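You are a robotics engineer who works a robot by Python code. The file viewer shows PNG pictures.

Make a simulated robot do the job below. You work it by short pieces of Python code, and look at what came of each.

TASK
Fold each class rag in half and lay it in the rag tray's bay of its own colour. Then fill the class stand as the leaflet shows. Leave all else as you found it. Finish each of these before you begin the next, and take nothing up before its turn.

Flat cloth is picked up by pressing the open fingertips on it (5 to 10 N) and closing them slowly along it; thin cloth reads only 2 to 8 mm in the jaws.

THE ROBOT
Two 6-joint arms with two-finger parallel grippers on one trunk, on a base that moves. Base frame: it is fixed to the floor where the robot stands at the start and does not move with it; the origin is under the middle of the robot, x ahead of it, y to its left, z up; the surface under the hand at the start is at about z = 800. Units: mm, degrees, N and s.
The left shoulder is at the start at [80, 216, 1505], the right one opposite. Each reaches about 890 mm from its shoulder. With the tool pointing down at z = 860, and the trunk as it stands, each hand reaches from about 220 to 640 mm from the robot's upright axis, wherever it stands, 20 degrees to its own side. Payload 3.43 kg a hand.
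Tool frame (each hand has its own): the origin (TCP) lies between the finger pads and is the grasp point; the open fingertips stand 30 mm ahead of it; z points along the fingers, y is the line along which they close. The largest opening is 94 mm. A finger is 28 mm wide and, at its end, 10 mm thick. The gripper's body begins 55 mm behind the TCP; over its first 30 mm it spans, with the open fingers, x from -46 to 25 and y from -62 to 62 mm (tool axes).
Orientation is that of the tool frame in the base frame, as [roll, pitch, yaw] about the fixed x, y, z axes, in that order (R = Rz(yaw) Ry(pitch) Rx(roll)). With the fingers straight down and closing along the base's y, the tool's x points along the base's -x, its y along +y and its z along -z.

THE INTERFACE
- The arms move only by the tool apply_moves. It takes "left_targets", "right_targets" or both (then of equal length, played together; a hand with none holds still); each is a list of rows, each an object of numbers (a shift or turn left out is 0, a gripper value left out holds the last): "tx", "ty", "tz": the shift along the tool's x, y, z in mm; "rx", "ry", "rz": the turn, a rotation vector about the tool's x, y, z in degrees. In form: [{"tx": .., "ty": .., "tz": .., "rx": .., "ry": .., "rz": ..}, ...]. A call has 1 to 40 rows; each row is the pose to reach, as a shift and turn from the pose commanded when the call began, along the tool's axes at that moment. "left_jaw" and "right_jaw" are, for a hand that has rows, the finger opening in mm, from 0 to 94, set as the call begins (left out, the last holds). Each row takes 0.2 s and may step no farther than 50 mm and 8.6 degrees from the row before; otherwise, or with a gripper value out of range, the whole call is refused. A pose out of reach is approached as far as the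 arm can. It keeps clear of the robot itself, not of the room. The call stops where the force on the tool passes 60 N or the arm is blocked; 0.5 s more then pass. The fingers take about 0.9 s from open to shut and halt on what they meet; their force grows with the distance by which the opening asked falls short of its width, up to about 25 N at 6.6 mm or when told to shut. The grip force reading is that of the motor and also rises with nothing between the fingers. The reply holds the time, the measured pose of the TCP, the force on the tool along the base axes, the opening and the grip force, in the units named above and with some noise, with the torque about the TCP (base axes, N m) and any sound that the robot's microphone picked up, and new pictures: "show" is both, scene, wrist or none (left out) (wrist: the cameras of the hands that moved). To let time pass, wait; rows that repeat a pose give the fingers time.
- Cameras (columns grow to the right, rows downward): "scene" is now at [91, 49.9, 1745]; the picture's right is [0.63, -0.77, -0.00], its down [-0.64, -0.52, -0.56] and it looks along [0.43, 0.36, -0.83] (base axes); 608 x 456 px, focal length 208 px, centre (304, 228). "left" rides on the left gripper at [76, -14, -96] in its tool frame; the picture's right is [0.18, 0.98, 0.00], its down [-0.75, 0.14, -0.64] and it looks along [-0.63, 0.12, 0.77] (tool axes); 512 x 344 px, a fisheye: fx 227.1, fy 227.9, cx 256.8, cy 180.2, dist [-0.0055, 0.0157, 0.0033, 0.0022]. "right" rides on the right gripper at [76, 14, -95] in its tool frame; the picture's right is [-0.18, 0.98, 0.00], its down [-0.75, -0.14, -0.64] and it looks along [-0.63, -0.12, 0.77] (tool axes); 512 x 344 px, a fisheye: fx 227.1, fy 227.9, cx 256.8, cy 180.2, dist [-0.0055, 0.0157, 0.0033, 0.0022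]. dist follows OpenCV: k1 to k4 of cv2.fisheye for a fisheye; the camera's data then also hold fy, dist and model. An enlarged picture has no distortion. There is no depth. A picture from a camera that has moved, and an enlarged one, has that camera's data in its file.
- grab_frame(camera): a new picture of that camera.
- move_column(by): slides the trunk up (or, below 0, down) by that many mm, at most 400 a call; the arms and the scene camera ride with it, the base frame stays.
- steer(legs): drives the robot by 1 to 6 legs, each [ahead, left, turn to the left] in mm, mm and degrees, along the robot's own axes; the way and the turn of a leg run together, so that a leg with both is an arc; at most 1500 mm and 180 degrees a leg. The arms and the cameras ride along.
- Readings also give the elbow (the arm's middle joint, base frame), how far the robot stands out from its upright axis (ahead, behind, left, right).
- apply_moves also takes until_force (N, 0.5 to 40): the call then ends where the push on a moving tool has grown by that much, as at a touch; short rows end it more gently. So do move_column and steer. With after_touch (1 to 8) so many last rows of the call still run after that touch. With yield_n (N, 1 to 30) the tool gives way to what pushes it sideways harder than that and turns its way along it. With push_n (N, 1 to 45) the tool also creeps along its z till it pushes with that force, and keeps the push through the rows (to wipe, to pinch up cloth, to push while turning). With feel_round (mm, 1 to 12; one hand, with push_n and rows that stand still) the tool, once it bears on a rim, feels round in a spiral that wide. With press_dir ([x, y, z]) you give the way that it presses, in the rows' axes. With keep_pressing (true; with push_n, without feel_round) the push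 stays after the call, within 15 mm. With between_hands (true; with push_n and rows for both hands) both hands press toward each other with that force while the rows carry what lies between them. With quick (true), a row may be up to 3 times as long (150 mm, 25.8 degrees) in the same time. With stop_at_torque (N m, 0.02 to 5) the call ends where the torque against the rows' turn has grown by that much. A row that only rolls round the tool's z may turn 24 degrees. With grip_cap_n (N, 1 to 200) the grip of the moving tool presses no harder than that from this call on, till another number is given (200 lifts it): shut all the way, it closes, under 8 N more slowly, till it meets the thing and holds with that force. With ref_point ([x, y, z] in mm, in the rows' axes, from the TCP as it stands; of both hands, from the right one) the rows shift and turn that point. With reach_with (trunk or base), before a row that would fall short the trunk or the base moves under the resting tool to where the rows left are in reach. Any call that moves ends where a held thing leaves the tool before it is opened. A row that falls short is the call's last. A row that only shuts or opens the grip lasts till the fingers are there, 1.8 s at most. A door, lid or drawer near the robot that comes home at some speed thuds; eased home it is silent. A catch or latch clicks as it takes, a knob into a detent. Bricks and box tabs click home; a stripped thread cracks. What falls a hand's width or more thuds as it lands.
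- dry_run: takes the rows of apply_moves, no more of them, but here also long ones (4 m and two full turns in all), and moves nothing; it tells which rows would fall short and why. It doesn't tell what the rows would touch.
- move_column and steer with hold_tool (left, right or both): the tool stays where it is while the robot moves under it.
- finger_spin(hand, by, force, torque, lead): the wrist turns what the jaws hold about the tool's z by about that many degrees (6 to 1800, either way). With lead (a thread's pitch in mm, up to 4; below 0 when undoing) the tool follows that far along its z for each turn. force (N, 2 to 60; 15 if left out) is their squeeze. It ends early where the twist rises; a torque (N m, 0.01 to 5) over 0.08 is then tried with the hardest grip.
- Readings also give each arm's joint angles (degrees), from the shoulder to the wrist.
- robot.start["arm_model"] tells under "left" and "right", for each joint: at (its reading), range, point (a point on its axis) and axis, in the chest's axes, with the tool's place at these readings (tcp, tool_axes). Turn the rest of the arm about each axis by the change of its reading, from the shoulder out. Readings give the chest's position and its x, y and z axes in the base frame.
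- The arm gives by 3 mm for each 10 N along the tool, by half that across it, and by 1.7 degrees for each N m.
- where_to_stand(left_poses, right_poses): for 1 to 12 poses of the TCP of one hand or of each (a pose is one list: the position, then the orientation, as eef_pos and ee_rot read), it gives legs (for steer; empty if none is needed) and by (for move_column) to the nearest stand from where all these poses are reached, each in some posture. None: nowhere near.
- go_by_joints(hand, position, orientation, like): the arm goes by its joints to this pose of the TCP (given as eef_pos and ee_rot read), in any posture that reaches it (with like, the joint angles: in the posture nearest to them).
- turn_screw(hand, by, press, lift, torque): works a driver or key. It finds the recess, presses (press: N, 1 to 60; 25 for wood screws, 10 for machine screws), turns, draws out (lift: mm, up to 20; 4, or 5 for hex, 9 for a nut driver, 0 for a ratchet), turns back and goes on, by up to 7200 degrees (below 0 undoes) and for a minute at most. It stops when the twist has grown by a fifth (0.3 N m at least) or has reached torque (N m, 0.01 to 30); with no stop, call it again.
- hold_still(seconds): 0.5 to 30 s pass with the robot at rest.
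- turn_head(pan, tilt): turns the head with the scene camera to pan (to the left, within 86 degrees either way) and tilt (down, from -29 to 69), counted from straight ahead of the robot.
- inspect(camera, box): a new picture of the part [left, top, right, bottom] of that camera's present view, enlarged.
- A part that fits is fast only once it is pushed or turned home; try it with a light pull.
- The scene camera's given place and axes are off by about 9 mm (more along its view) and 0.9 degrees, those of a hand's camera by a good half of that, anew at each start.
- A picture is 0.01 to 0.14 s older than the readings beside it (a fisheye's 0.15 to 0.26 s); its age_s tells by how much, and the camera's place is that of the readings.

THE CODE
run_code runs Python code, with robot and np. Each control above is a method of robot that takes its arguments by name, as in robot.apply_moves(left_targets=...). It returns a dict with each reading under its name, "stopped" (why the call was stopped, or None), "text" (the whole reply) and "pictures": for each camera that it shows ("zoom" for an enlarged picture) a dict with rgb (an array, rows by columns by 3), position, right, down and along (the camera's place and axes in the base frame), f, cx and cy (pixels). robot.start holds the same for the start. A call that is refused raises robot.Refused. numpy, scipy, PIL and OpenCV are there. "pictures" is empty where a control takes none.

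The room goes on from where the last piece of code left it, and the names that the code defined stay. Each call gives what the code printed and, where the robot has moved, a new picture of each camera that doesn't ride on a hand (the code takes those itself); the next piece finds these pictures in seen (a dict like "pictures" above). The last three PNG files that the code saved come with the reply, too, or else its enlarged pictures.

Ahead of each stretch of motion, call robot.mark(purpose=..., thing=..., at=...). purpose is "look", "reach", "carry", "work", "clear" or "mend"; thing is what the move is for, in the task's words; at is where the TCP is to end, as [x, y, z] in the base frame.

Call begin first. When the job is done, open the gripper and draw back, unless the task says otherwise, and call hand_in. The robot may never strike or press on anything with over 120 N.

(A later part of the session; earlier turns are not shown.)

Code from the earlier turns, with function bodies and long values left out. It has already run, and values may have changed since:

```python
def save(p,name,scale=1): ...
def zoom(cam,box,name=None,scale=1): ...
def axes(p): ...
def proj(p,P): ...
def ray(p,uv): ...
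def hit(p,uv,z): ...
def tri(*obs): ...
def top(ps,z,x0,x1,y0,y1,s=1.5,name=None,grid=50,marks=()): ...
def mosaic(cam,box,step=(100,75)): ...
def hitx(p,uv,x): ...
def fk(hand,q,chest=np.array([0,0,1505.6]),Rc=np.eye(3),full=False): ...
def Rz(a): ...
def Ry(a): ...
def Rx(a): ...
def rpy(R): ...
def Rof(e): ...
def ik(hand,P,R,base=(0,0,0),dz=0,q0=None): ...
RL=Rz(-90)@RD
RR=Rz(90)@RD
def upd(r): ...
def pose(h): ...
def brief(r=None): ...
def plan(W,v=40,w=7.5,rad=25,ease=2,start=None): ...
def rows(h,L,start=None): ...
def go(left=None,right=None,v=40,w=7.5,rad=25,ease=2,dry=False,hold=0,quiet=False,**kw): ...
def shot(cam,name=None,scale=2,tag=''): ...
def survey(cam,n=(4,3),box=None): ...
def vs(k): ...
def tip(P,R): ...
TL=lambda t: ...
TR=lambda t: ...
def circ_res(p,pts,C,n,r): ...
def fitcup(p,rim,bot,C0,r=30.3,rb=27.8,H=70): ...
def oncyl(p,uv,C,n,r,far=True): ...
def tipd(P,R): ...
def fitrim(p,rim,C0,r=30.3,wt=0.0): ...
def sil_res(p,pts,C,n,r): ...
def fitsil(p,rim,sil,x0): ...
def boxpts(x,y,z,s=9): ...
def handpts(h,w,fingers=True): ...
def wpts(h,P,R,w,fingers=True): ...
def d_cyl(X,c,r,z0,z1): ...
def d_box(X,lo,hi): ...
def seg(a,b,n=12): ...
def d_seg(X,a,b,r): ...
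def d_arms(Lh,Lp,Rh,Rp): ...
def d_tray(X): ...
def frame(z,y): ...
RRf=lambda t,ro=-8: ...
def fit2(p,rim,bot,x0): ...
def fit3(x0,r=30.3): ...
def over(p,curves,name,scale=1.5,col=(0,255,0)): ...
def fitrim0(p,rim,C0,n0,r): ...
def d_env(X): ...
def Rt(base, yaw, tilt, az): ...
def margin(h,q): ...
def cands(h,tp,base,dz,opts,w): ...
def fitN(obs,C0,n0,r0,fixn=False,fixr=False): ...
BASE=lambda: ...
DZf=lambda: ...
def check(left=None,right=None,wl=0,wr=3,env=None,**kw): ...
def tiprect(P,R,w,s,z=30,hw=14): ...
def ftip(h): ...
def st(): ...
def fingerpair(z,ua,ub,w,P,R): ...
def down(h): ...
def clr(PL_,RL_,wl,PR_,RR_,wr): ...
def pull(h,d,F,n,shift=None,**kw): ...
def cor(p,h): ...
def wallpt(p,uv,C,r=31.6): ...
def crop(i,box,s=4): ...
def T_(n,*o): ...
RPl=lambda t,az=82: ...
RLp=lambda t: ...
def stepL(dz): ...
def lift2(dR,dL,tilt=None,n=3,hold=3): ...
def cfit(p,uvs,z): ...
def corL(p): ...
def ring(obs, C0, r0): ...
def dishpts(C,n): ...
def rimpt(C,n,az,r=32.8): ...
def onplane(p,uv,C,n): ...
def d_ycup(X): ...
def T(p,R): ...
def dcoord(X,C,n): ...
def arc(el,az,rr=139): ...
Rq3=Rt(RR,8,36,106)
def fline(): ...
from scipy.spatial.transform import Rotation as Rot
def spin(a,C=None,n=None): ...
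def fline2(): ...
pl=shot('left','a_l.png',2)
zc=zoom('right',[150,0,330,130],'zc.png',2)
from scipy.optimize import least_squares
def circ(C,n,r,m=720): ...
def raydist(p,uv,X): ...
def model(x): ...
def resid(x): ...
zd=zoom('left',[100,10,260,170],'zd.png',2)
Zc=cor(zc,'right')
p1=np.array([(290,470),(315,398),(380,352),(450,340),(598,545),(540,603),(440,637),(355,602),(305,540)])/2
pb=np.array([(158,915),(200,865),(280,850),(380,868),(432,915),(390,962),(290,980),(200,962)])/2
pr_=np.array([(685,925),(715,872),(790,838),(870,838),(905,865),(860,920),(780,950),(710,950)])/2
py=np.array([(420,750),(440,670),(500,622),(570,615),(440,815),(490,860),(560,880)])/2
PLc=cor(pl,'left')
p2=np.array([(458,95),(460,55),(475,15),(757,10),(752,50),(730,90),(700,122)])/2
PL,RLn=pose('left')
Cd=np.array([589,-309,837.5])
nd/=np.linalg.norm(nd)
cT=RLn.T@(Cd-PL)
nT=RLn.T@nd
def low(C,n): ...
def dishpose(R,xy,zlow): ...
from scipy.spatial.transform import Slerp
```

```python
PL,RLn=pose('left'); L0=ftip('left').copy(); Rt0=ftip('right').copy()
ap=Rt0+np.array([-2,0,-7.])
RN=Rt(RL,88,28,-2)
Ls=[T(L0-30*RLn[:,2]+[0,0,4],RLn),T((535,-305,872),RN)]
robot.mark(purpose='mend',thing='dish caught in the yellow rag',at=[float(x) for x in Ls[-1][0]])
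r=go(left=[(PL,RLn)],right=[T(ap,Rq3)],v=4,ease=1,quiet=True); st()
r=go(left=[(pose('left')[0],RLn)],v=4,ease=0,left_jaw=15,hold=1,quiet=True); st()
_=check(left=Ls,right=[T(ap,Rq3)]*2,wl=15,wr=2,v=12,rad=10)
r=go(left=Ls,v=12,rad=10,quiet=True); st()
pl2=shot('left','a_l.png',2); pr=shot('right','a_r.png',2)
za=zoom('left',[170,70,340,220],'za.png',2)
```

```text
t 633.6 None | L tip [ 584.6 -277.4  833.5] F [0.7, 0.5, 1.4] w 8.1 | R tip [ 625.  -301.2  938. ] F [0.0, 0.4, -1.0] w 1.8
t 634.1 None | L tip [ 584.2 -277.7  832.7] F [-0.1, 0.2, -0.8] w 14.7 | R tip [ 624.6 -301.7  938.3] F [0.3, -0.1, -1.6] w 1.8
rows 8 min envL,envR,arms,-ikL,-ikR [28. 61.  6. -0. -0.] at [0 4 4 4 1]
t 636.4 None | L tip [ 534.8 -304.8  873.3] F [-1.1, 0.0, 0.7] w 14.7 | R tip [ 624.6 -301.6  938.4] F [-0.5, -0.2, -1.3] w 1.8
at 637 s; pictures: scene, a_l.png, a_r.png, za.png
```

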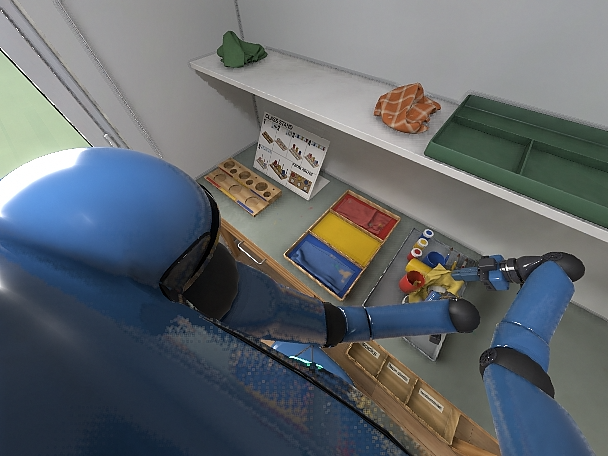

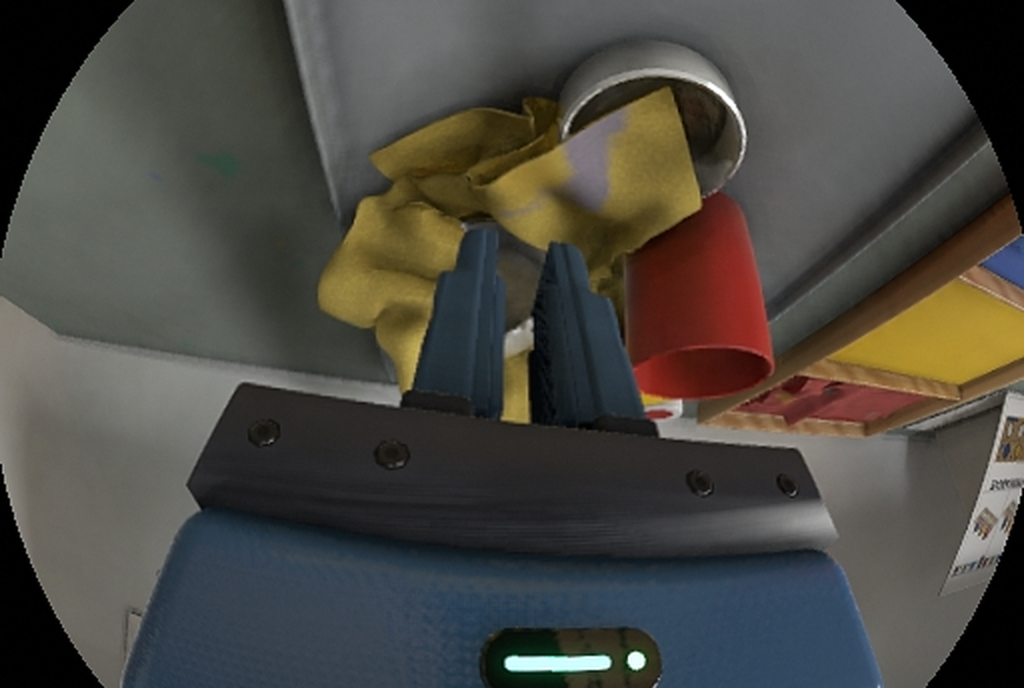

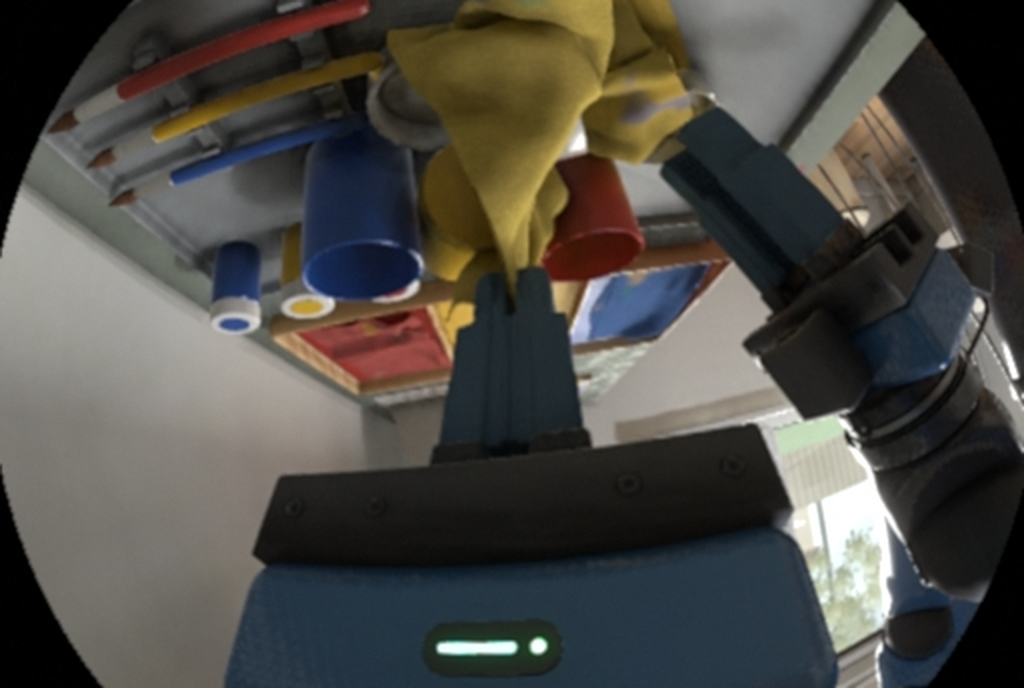

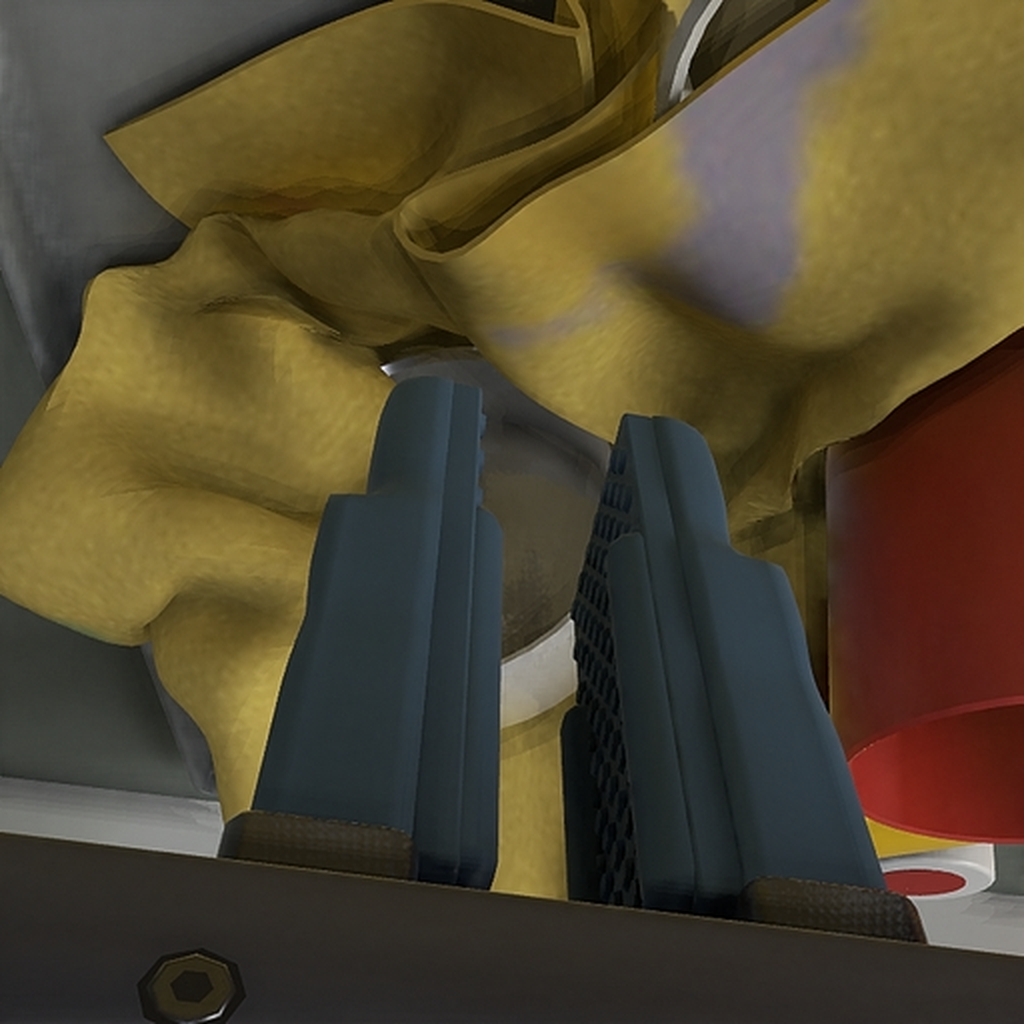

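```python
A2=cor(za,'left'); P2=cor(pl2,'left')
# zd was taken at the earlier pose: apply the same correction as PLc got
def corlike(z,raw,fixed):
    z=dict(z); M0=np.array([raw['right'],raw['down'],raw['along']]).T; M1=np.array([fixed['right'],fixed['down'],fixed['along']]).T
    Q=M1@M0.T
    for k in ['right','down','along']: z[k]=Q@np.array(z[k])
    z['position']=np.array(fixed['position']); return z
Zd=corlike(zd,pl,PLc)
for a,b in [((603,752),(408,250)),((640,775),(435,260)),((175,675),(105,135)),((728,388),(578,33)),((365,722),(205,217))]:
    print(tri((Zd,np.array(a)/2),(A2,np.array(b)/2)))
print(tri((PLc,np.array((697,150))/2),(P2,np.array((700,205))/2)))
print([hit(P2,np.array((672,87))/2,z).round(0) for z in (825,835)])
```

```text
(array([ 546.4, -324.6,  826.1]), [2.3018013972988385, 2.3018013972987816])
(array([ 536.2, -319.7,  837. ]), [2.7838307364555277, 2.783830736455495])
(array([ 563.3, -377.3,  795.5]), [0.8340749419607796, 0.8340749419607759])
(array([ 566.7, -303.6,  748.2]), [0.5825977257559065, 0.5825977257558087])
(array([ 583. , -365. ,  789.3]), [0.2939914395166068, 0.2939914395164903])
(array([ 518.4, -246.4,  840.2]), [1.5419338936492042, 1.5419338936492357])
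[array([ 483., -269.,  825.]), array([ 477., -273.,  835.])]
at 637 s; pictures: none, as the robot has not moved
```

```python
zb=zoom('right',[275,0,375,100],'zb.png',2)
B2=cor(zb,'right')
o=np.array(A2['position']);d=ray(A2,np.array((420,255))/2)
for z in [820,825,830,835,840,845]:
    X=o+d*(z-o[2])/d[2]; print(X.round(0),(np.array(proj(B2,X))*2).round(0))
```

```text
[ 551. -325.  820.] [375. 321.]
[ 545. -324.  825.] [426. 347.]
[ 540. -324.  830.] [477. 374.]
[ 535. -324.  835.] [529. 400.]
[ 530. -323.  840.] [581. 427.]
[ 524. -323.  845.] [634. 454.]
at 639 s; pictures: zb.png
```

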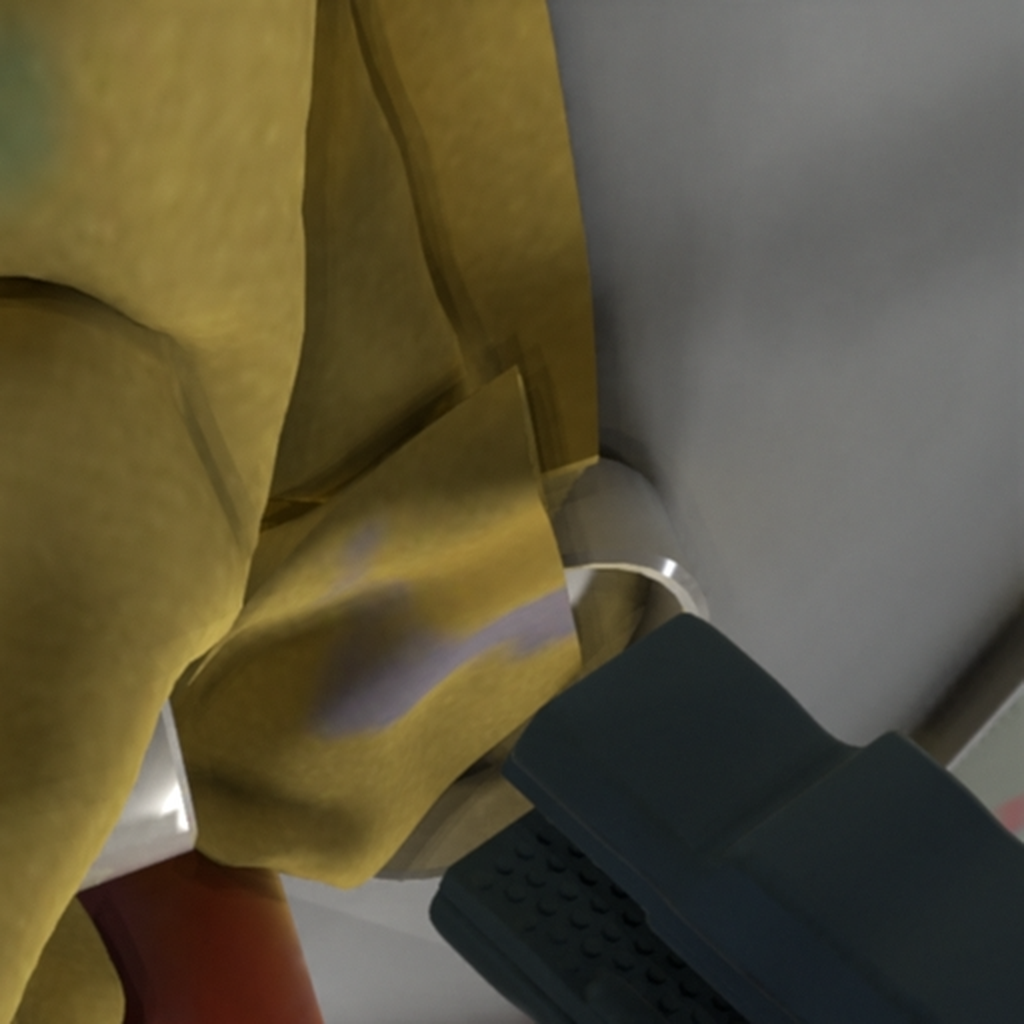

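```python
tg=np.array([542,-328,824.])
Ls=[T(tg-26*RN[:,2],RN),T(tg,RN)]
_=check(left=Ls,right=[pose('right')]*2,wl=26,wr=2,v=10,rad=8)
robot.mark(purpose='reach',thing='yellow rag',at=[float(x) for x in Ls[-1][0]])
r=go(left=Ls,v=10,rad=8,left_jaw=26,quiet=True); st()
za=zoom('left',[190,60,330,200],'za.png',2)
r=robot.apply_moves(left_targets=[{}],left_jaw=0,grip_cap_n=20); upd(r); st(); print(r['left_grip_force'])
pl=shot('left','a_l.png',2)
```

```text
rows 8 min envL,envR,arms,-ikL,-ikR [45. 61. 11. -0. -0.] at [7 0 3 1 0]
t 641.3 None | L tip [ 544.7 -329.3  822.4] F [0.7, 0.2, 0.2] w 26.2 | R tip [ 624.6 -301.7  938.4] F [0.0, -0.5, -1.3] w 1.8
t 643.4 None | L tip [ 545.  -329.   822.2] F [-0.2, 0.9, 0.1] w 1.8 | R tip [ 624.6 -301.7  938.4] F [-0.2, 1.2, 0.0] w 1.8
25.2
at 643 s; pictures: scene, za.png, a_l.png
```

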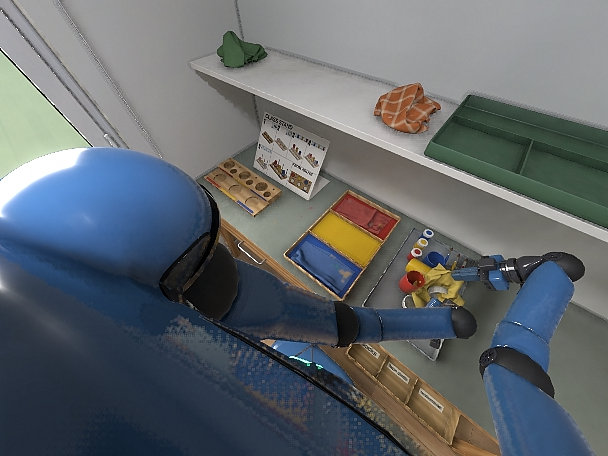

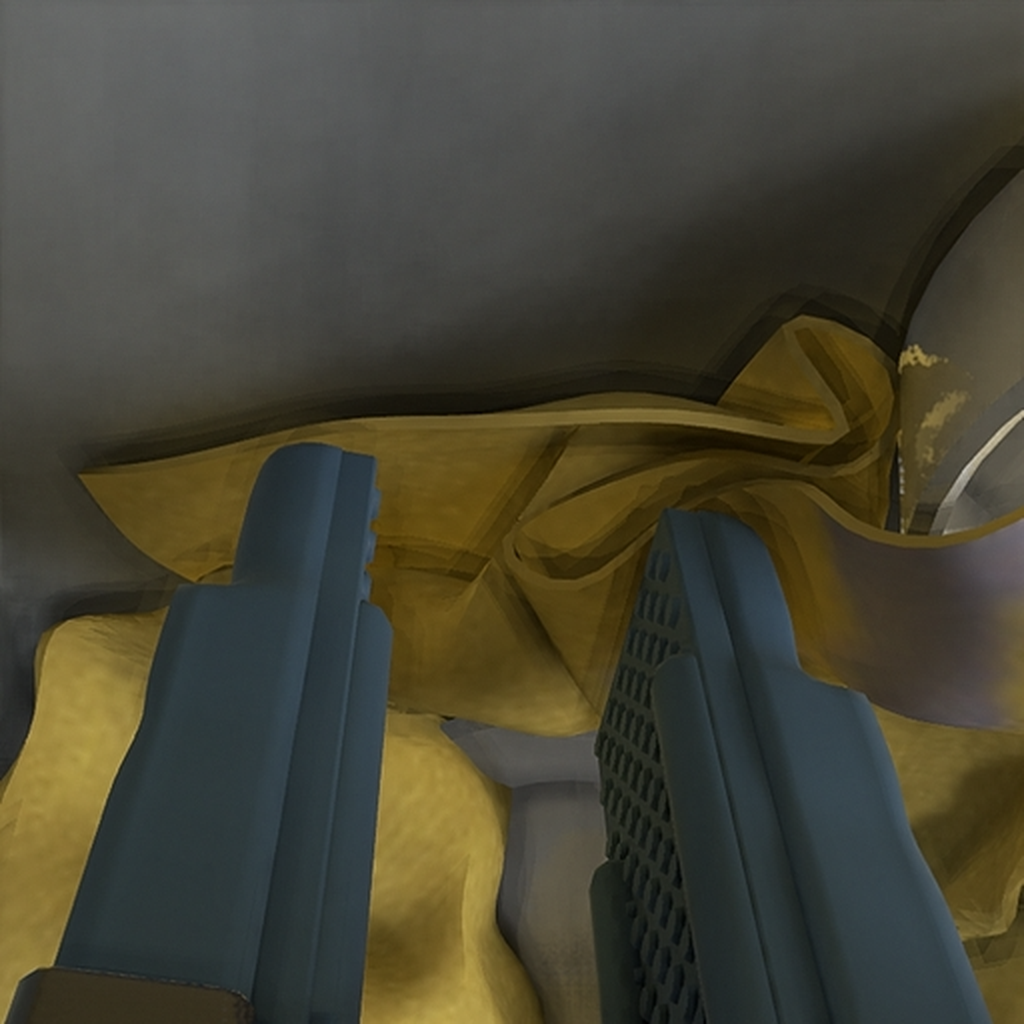

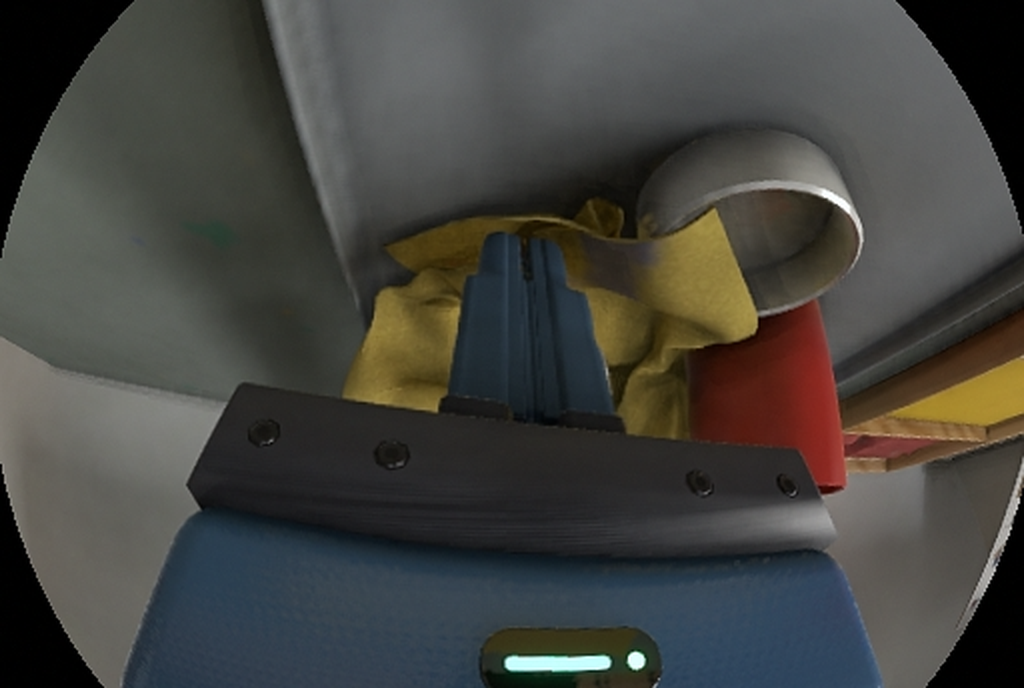

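```python
robot.mark(purpose='mend',thing='yellow rag',at=[float(x) for x in T((492,-323,826),RN)[0]])
r=go(left=[T((515,-326,826),RN),T((492,-323,826),RN)],right=[T((628,-302,935),Rq3),T((634,-303,924),Rq3)],v=6,rad=8,ease=1,until_force=3,quiet=True); st()
zs2=zoom('scene',[387,263,467,333],'a_s2.png',1.5)
pl=shot('left','a_l.png',2); pr=shot('right','a_r.png',2)
```

```text
t 646.2 None | L tip [ 490.2 -322.2  825.4] F [-0.6, 0.2, 0.1] w 1.7 | R tip [ 634.7 -303.5  923.6] F [-1.2, -0.4, -0.4] w 1.8
at 646 s; pictures: scene, a_s2.png, a_l.png, a_r.png
```

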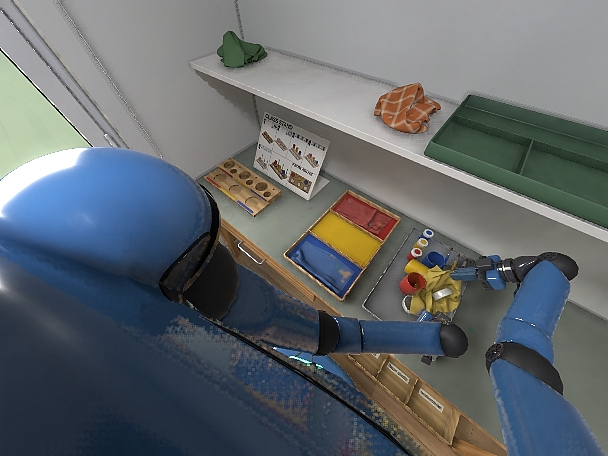

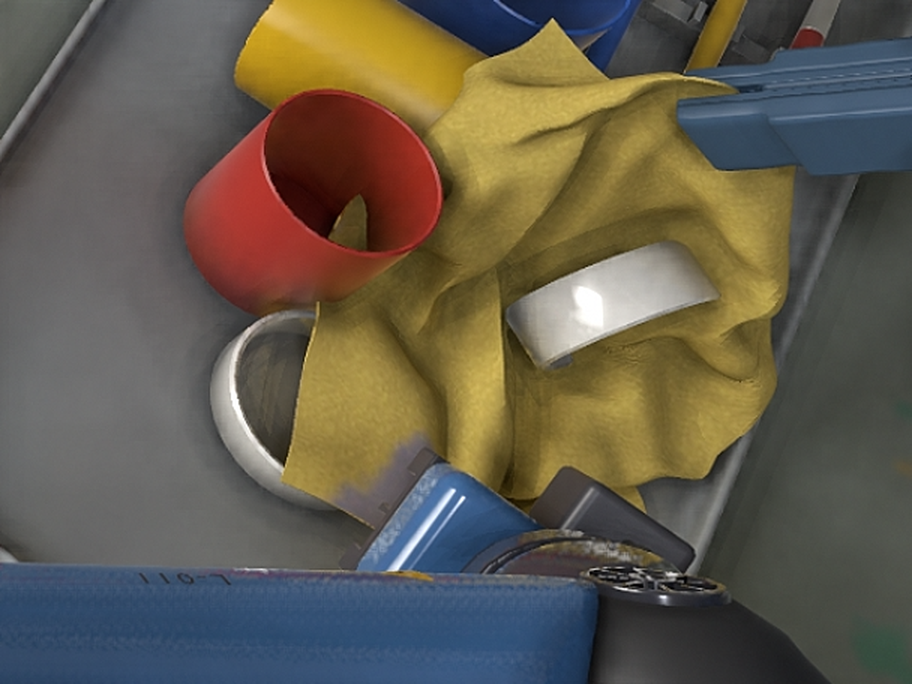

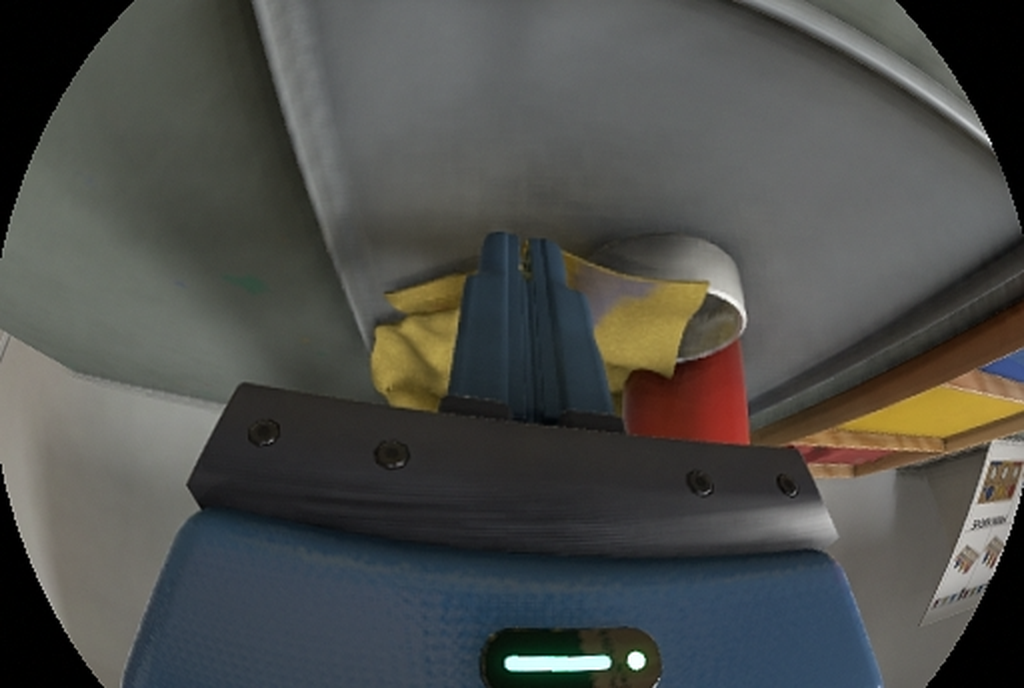

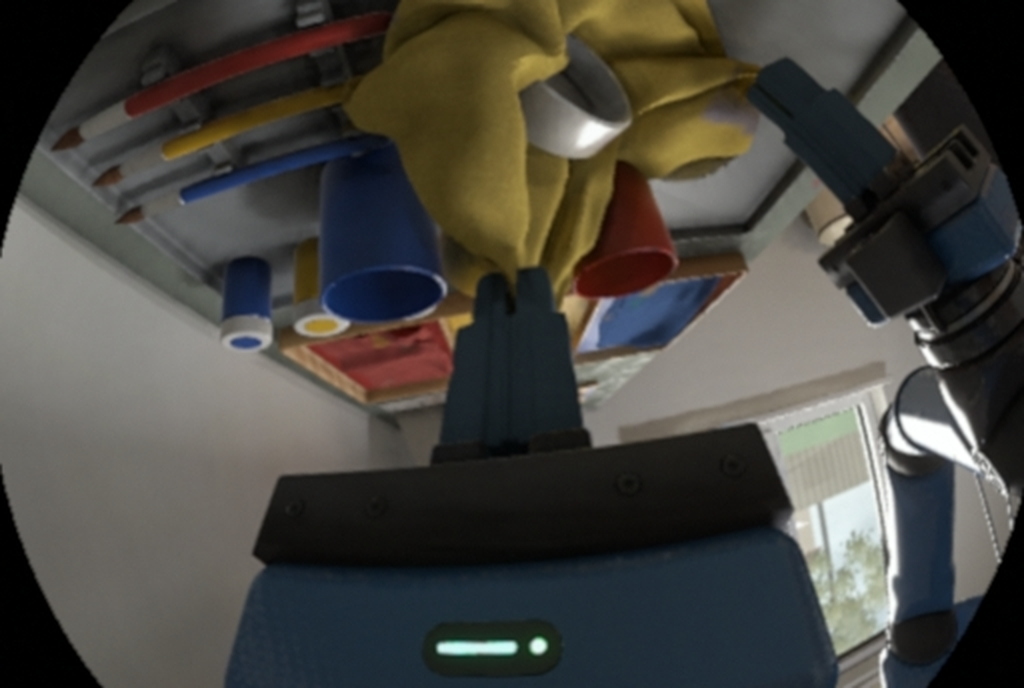

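```python
zb=zoom('right',[240,0,340,100],'zb.png',2)
B2=cor(zb,'right')
zs3=zoom('scene',[422,277,462,312],'a_s2.png',1.5)
```

```text
at 646 s; pictures: zb.png, a_s2.png
```

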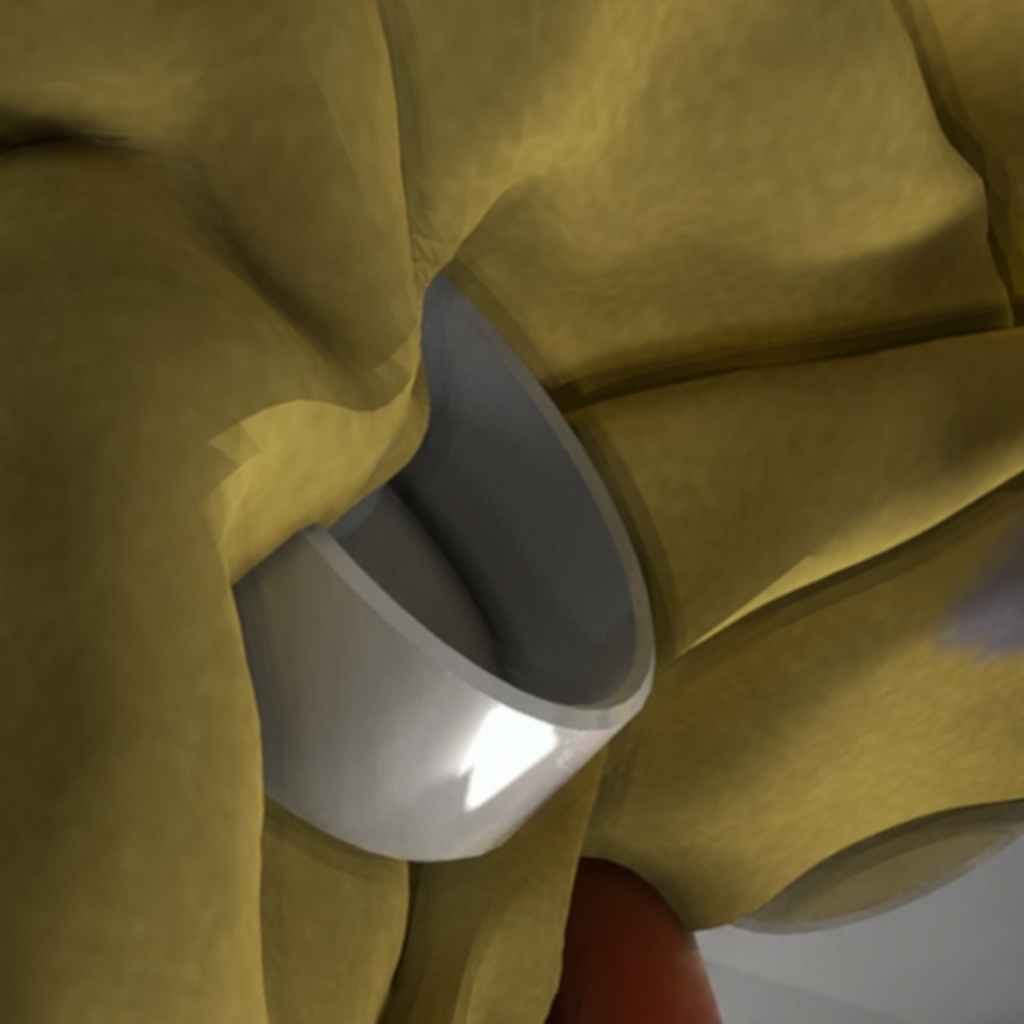

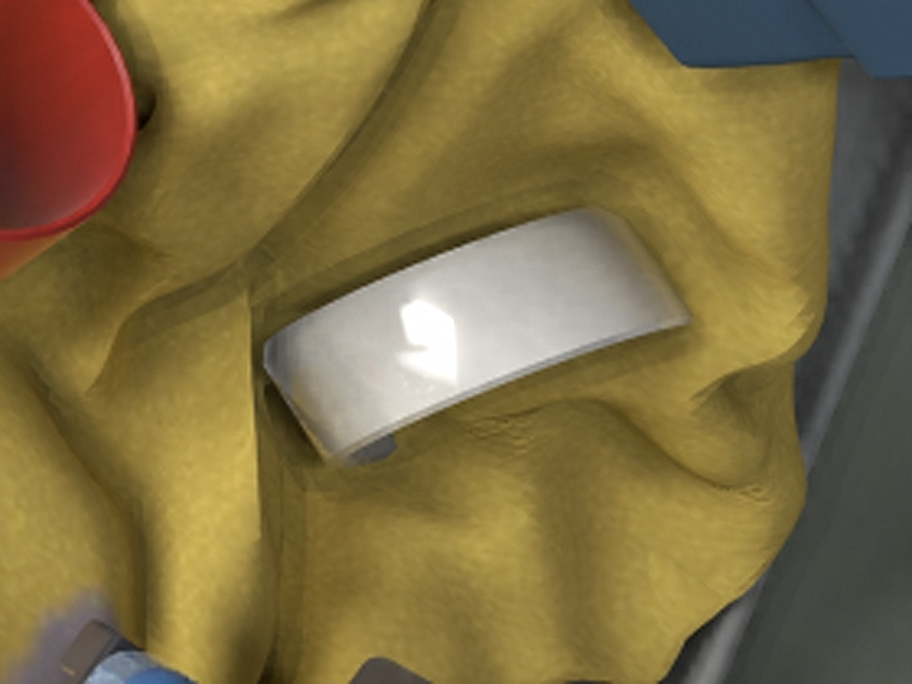

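```python
pb=np.array([(312,532),(380,605),(460,668),(540,708),(600,718),(640,685),(645,620),(615,520),(560,420),(500,340),(445,280)])/2
for n0 in [(-.8,-.5,-.2),(-.6,-.2,.6)]:
    res=fitN([(B2,pb)],np.array([570,-315,838.]),np.array(n0),32.8,fixr=True); print(res)
res=fitN([(B2,pb)],np.array([570,-315,838.]),np.array((-.8,-.5,-.2)),32.8,fixr=True)
C5,n5=np.array(res[0],float),np.array(res[1],float)/100; n5/=np.linalg.norm(n5)
print(np.degrees(np.arccos(n5[2])), np.degrees(np.arctan2(n5[1],n5[0]))%360, low(C5,n5))
from PIL import Image, ImageDraw
def overlay(p,curves,name,scale=2,off=(0,0,0)):
    im=Image.fromarray(p['rgb']); im=im.resize((int(im.width*scale),int(im.height*scale)),Image.BICUBIC); d=ImageDraw.Draw(im)
    for X,col in curves:
        for x in X:
            q=np.array(proj(p,x+np.array(off)))*scale; d.ellipse([q[0]-1.5,q[1]-1.5,q[0]+1.5,q[1]+1.5],fill=col)
    im.save(name)
cv=[(circ(C5,n5,34,72),'red'),(circ(C5-20*n5,n5,34,72),'cyan')]
overlay(B2,cv,'o1.png',2); overlay(zs3,cv,'o2.png',1.5,off=(-5,-28,0))
```

```text
(array([ 652.1, -458.9, 1008.8]), array([84., 51., 19.]), np.float64(32.8), np.float64(0.0))
(array([ 633. , -467.8,  965.1]), array([-25., -38.,  89.]), np.float64(32.8), np.float64(0.0))
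79.0571815429136 31.26373169437743 [ 641.1 -466.3  971.6]
at 646 s; pictures: o1.png, o2.png
```

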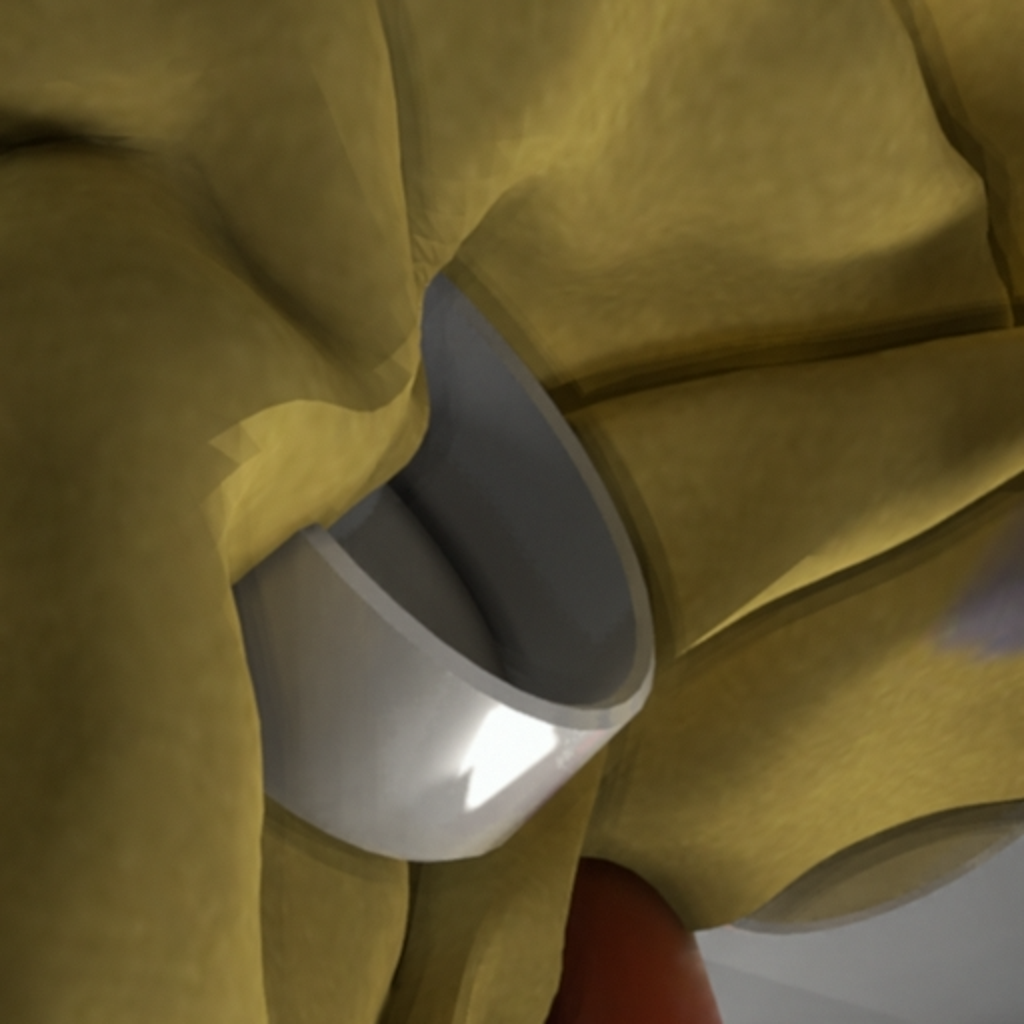

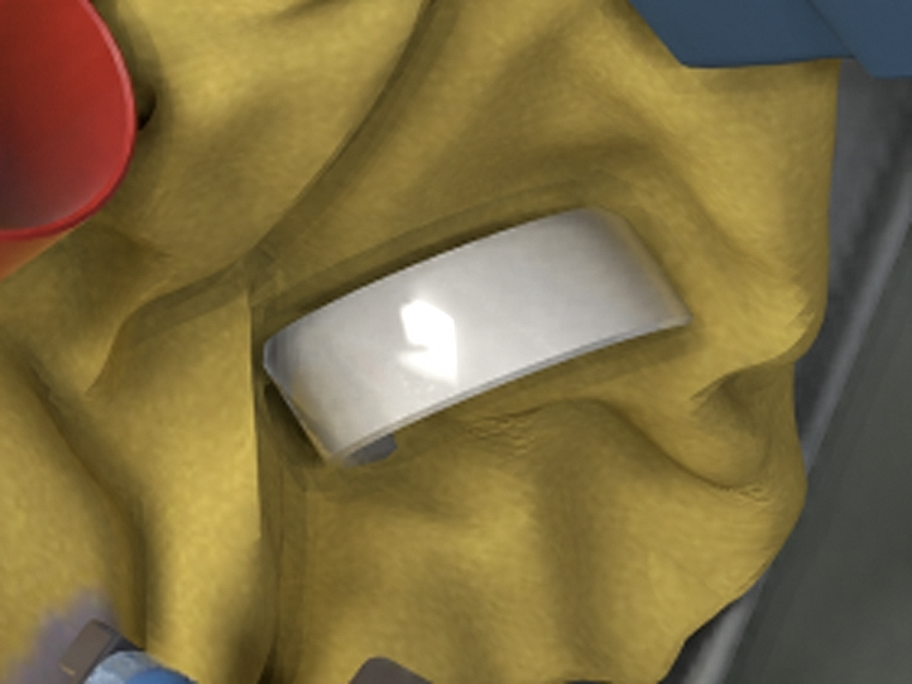

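```python
def pxd(p,uv,X):
    Q=np.array([proj(p,x) for x in X]); a=Q[:-1];b=Q[1:]; out=[]
    for q in uv:
        t=np.clip(((q-a)*(b-a)).sum(1)/np.maximum(((b-a)**2).sum(1),1e-9),0,1); out.append(np.linalg.norm(a+t[:,None]*(b-a)-q,axis=1).min())
    return np.array(out)
def nvec(el,az): e,a=np.radians([el,az]); return np.array([np.cos(e)*np.cos(a),np.cos(e)*np.sin(a),np.sin(e)])
bb=np.array([(268,797),(330,835),(410,860),(480,852)])/2
s_rim=np.array([(335,458),(400,420),(480,382),(580,346),(688,322)])/1.5
s_bot=np.array([(266,345),(330,303),(420,262),(510,228),(585,209)])/1.5
def resd(x):
    C=x[:3];n=nvec(x[3],x[4]);off=np.array([-5+x[5],-28+x[6],0])
    e=list(pxd(B2,pb,circ(C,n,32.8,73))/2)+list(pxd(B2,bb,circ(C-19.5*n,n,33.5,73))/2)
    e+=list(pxd(zs3,s_rim,circ(C+off,n,33.5,73))/3)+list(pxd(zs3,s_bot,circ(C-19.5*n+off,n,33.5,73))/3)
    return e+[x[5]/3,x[6]/3]
best=None
for el,az in [(-15,210),(20,200),(0,215)]:
    s=least_squares(resd,[572,-318,840,el,az,0,0],diff_step=None,x_scale=[1,1,1,1,1,1,1]); print(s.x.round(1),round(s.cost,1))
    if best is None or s.cost<best.cost: best=s
C5=best.x[:3];n5=nvec(best.x[3],best.x[4]); print(low(C5,n5))
cv=[(circ(C5,n5,34,72),'red'),(circ(C5-20*n5,n5,34,72),'cyan')]
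overlay(B2,cv,'o1.png',2); overlay(zs3,cv,'o2.png',1.5,off=(-5+best.x[5],-28+best.x[6],0))
```

```text
[ 601.2 -338.5  858.6  -14.4  200.1  -23.9   18.1] 1360.3
[ 601.2 -335.4  840.     0.3  235.4   -6.1    5.6] 16.9
[ 601.2 -335.4  840.     0.3  235.4   -6.1    5.6] 16.9
[ 611.9 -318.7  805.9]
at 646 s; pictures: o1.png, o2.png
```

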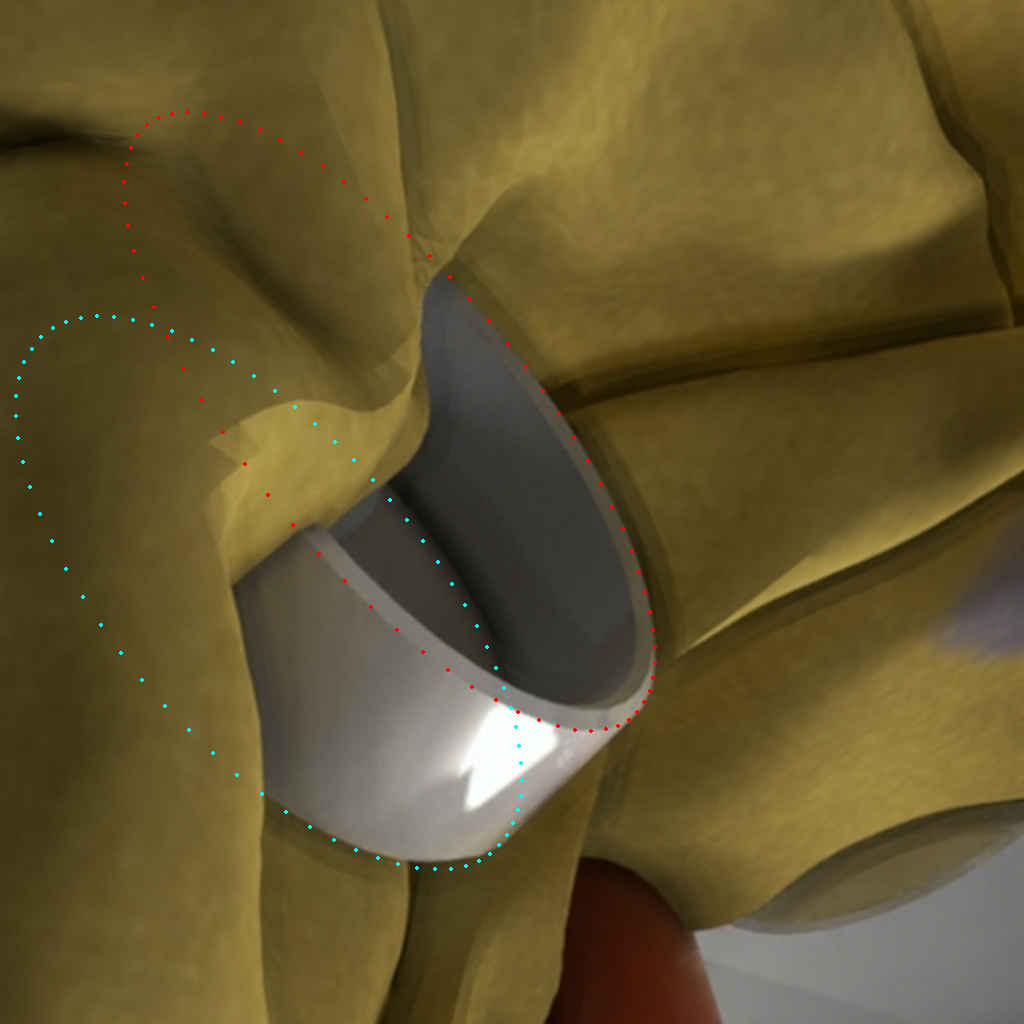

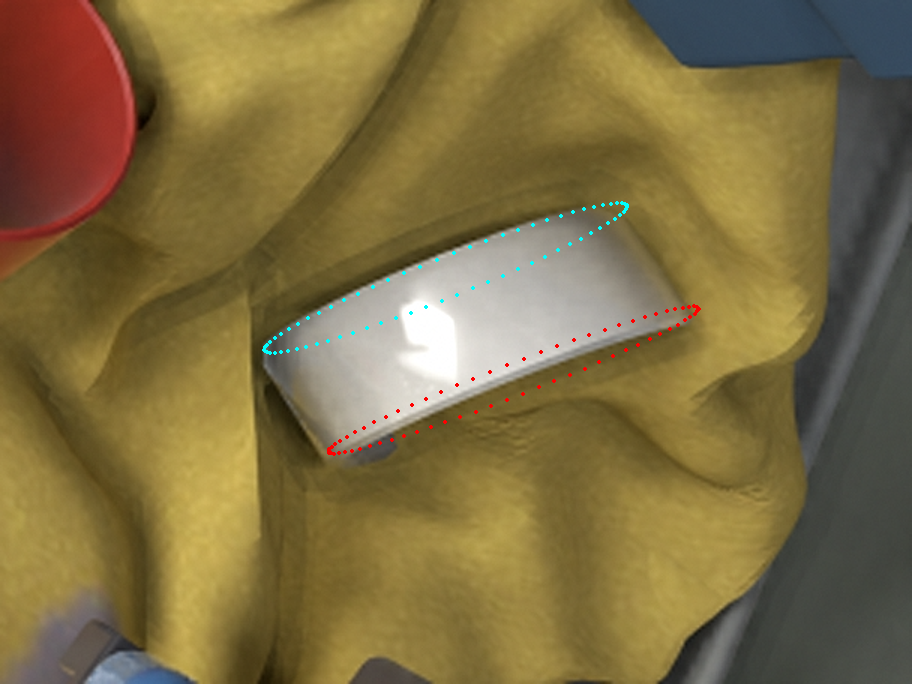

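```python
CRd=np.array([571,-222.]); CB=np.array([692,-247.]); YA=np.array([620,-250,840.]);YB=np.array([640,-172,834.])
for Lt,Rt_ in [((468,-319,827),(600,-298,925)),((446,-316,828),(565,-292,922)),((440,-316,828),(530,-290,905))]:
  for Rr in [Rq3,Rt(RR,20,38,120)]:
    print(clr(T(Lt,RN)[0],RN,2,T(Rt_,Rr)[0],Rr,2))
```

```text
{'ik': (0, 0), 'elbow': (76, 63), 'env': (94, 61), 'arms': 2, 'zmin': (820, 916)}
{'ik': (0, 0), 'elbow': (76, 48), 'env': (94, 61), 'arms': 21, 'zmin': (820, 915)}
{'ik': (0, 0), 'elbow': (80, 74), 'env': (109, 50), 'arms': -9, 'zmin': (821, 913)}
{'ik': (0, 12), 'elbow': (80, 59), 'env': (109, 49), 'arms': -6, 'zmin': (821, 912)}
{'ik': (0, 0), 'elbow': (81, 81), 'env': (114, 42), 'arms': -10, 'zmin': (821, 896)}
{'ik': (0, 20), 'elbow': (81, 68), 'env': (114, 42), 'arms': -15, 'zmin': (821, 895)}
at 646 s; pictures: none, as the robot has not moved
```

```python
for la in [(60,35,-30),(45,38,-45),(30,38,-60)]:
  Rl=Rt(RL,*la)
  for ra in [(8,36,106),(0,40,90),(10,42,100)]:
    Rr=Rt(RR,*ra); o=[]
    for Lt,Rt_ in [((490,-322,828),(635,-303,924)),((468,-319,829),(600,-298,925)),((446,-316,830),(565,-292,922)),((440,-316,830),(530,-290,905))]:
        c=clr(T(Lt,Rl)[0],Rl,2,T(Rt_,Rr)[0],Rr,2); o.append((max(c['ik']),c['elbow'][1],min(c['env']),c['arms']))
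    print(la,ra,o)
```

```text
(60, 35, -30) (8, 36, 106) [(0, 48, 55, 80), (0, 63, 61, 59), (0, 74, 50, 48), (0, 81, 42, 50)]
(60, 35, -30) (0, 40, 90) [(0, 61, 56, 72), (0, 73, 60, 63), (0, 82, 53, 59), (0, 88, 44, 60)]
(60, 35, -30) (10, 42, 100) [(0, 48, 55, 84), (0, 63, 62, 66), (0, 74, 52, 56), (0, 81, 44, 59)]
(45, 38, -45) (8, 36, 106) [(0, 48, 44, 113), (0, 63, 61, 95), (0, 74, 50, 86), (0, 81, 42, 66)]
(45, 38, -45) (0, 40, 90) [(0, 61, 44, 108), (0, 73, 60, 99), (0, 82, 53, 95), (0, 88, 44, 66)]
(45, 38, -45) (10, 42, 100) [(0, 48, 44, 118), (0, 63, 62, 102), (0, 74, 52, 94), (0, 81, 44, 66)]
(30, 38, -60) (8, 36, 106) [(0, 48, 29, 104), (0, 63, 48, 91), (0, 74, 50, 77), (0, 81, 42, 48)]
(30, 38, -60) (0, 40, 90) [(0, 61, 29, 104), (0, 73, 48, 92), (0, 82, 53, 78), (0, 88, 44, 48)]
(30, 38, -60) (10, 42, 100) [(0, 48, 29, 104), (0, 63, 48, 91), (0, 74, 52, 77), (0, 81, 44, 48)]
at 646 s; pictures: none, as the robot has not moved
```

```python
RN2=Rt(RL,55,35,-35); Rq6=Rt(RR,0,38,92)
robot.mark(purpose='mend',thing='yellow rag',at=[float(x) for x in T((602,-298,926),Rq6)[0]])
r=go(left=[T((480,-320,828),RN2),T((468,-318,829),RN2)],right=[T((628,-302,925),Rq6),T((602,-298,926),Rq6)],v=5,w=6,rad=6,ease=1,quiet=True); st()
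zs2=zoom('scene',[397,266,467,331],'a_s2.png',1.5)
pl=shot('left','a_l.png',2); pr=shot('right','a_r.png',2)
```

```text
t 649.2 None | L tip [ 468.5 -318.4  828.9] F [1.4, 0.0, 1.1] w 1.7 | R tip [ 602.6 -297.7  925.6] F [0.1, -0.4, -0.4] w 1.8
at 649 s; pictures: scene, a_s2.png, a_l.png, a_r.png
```

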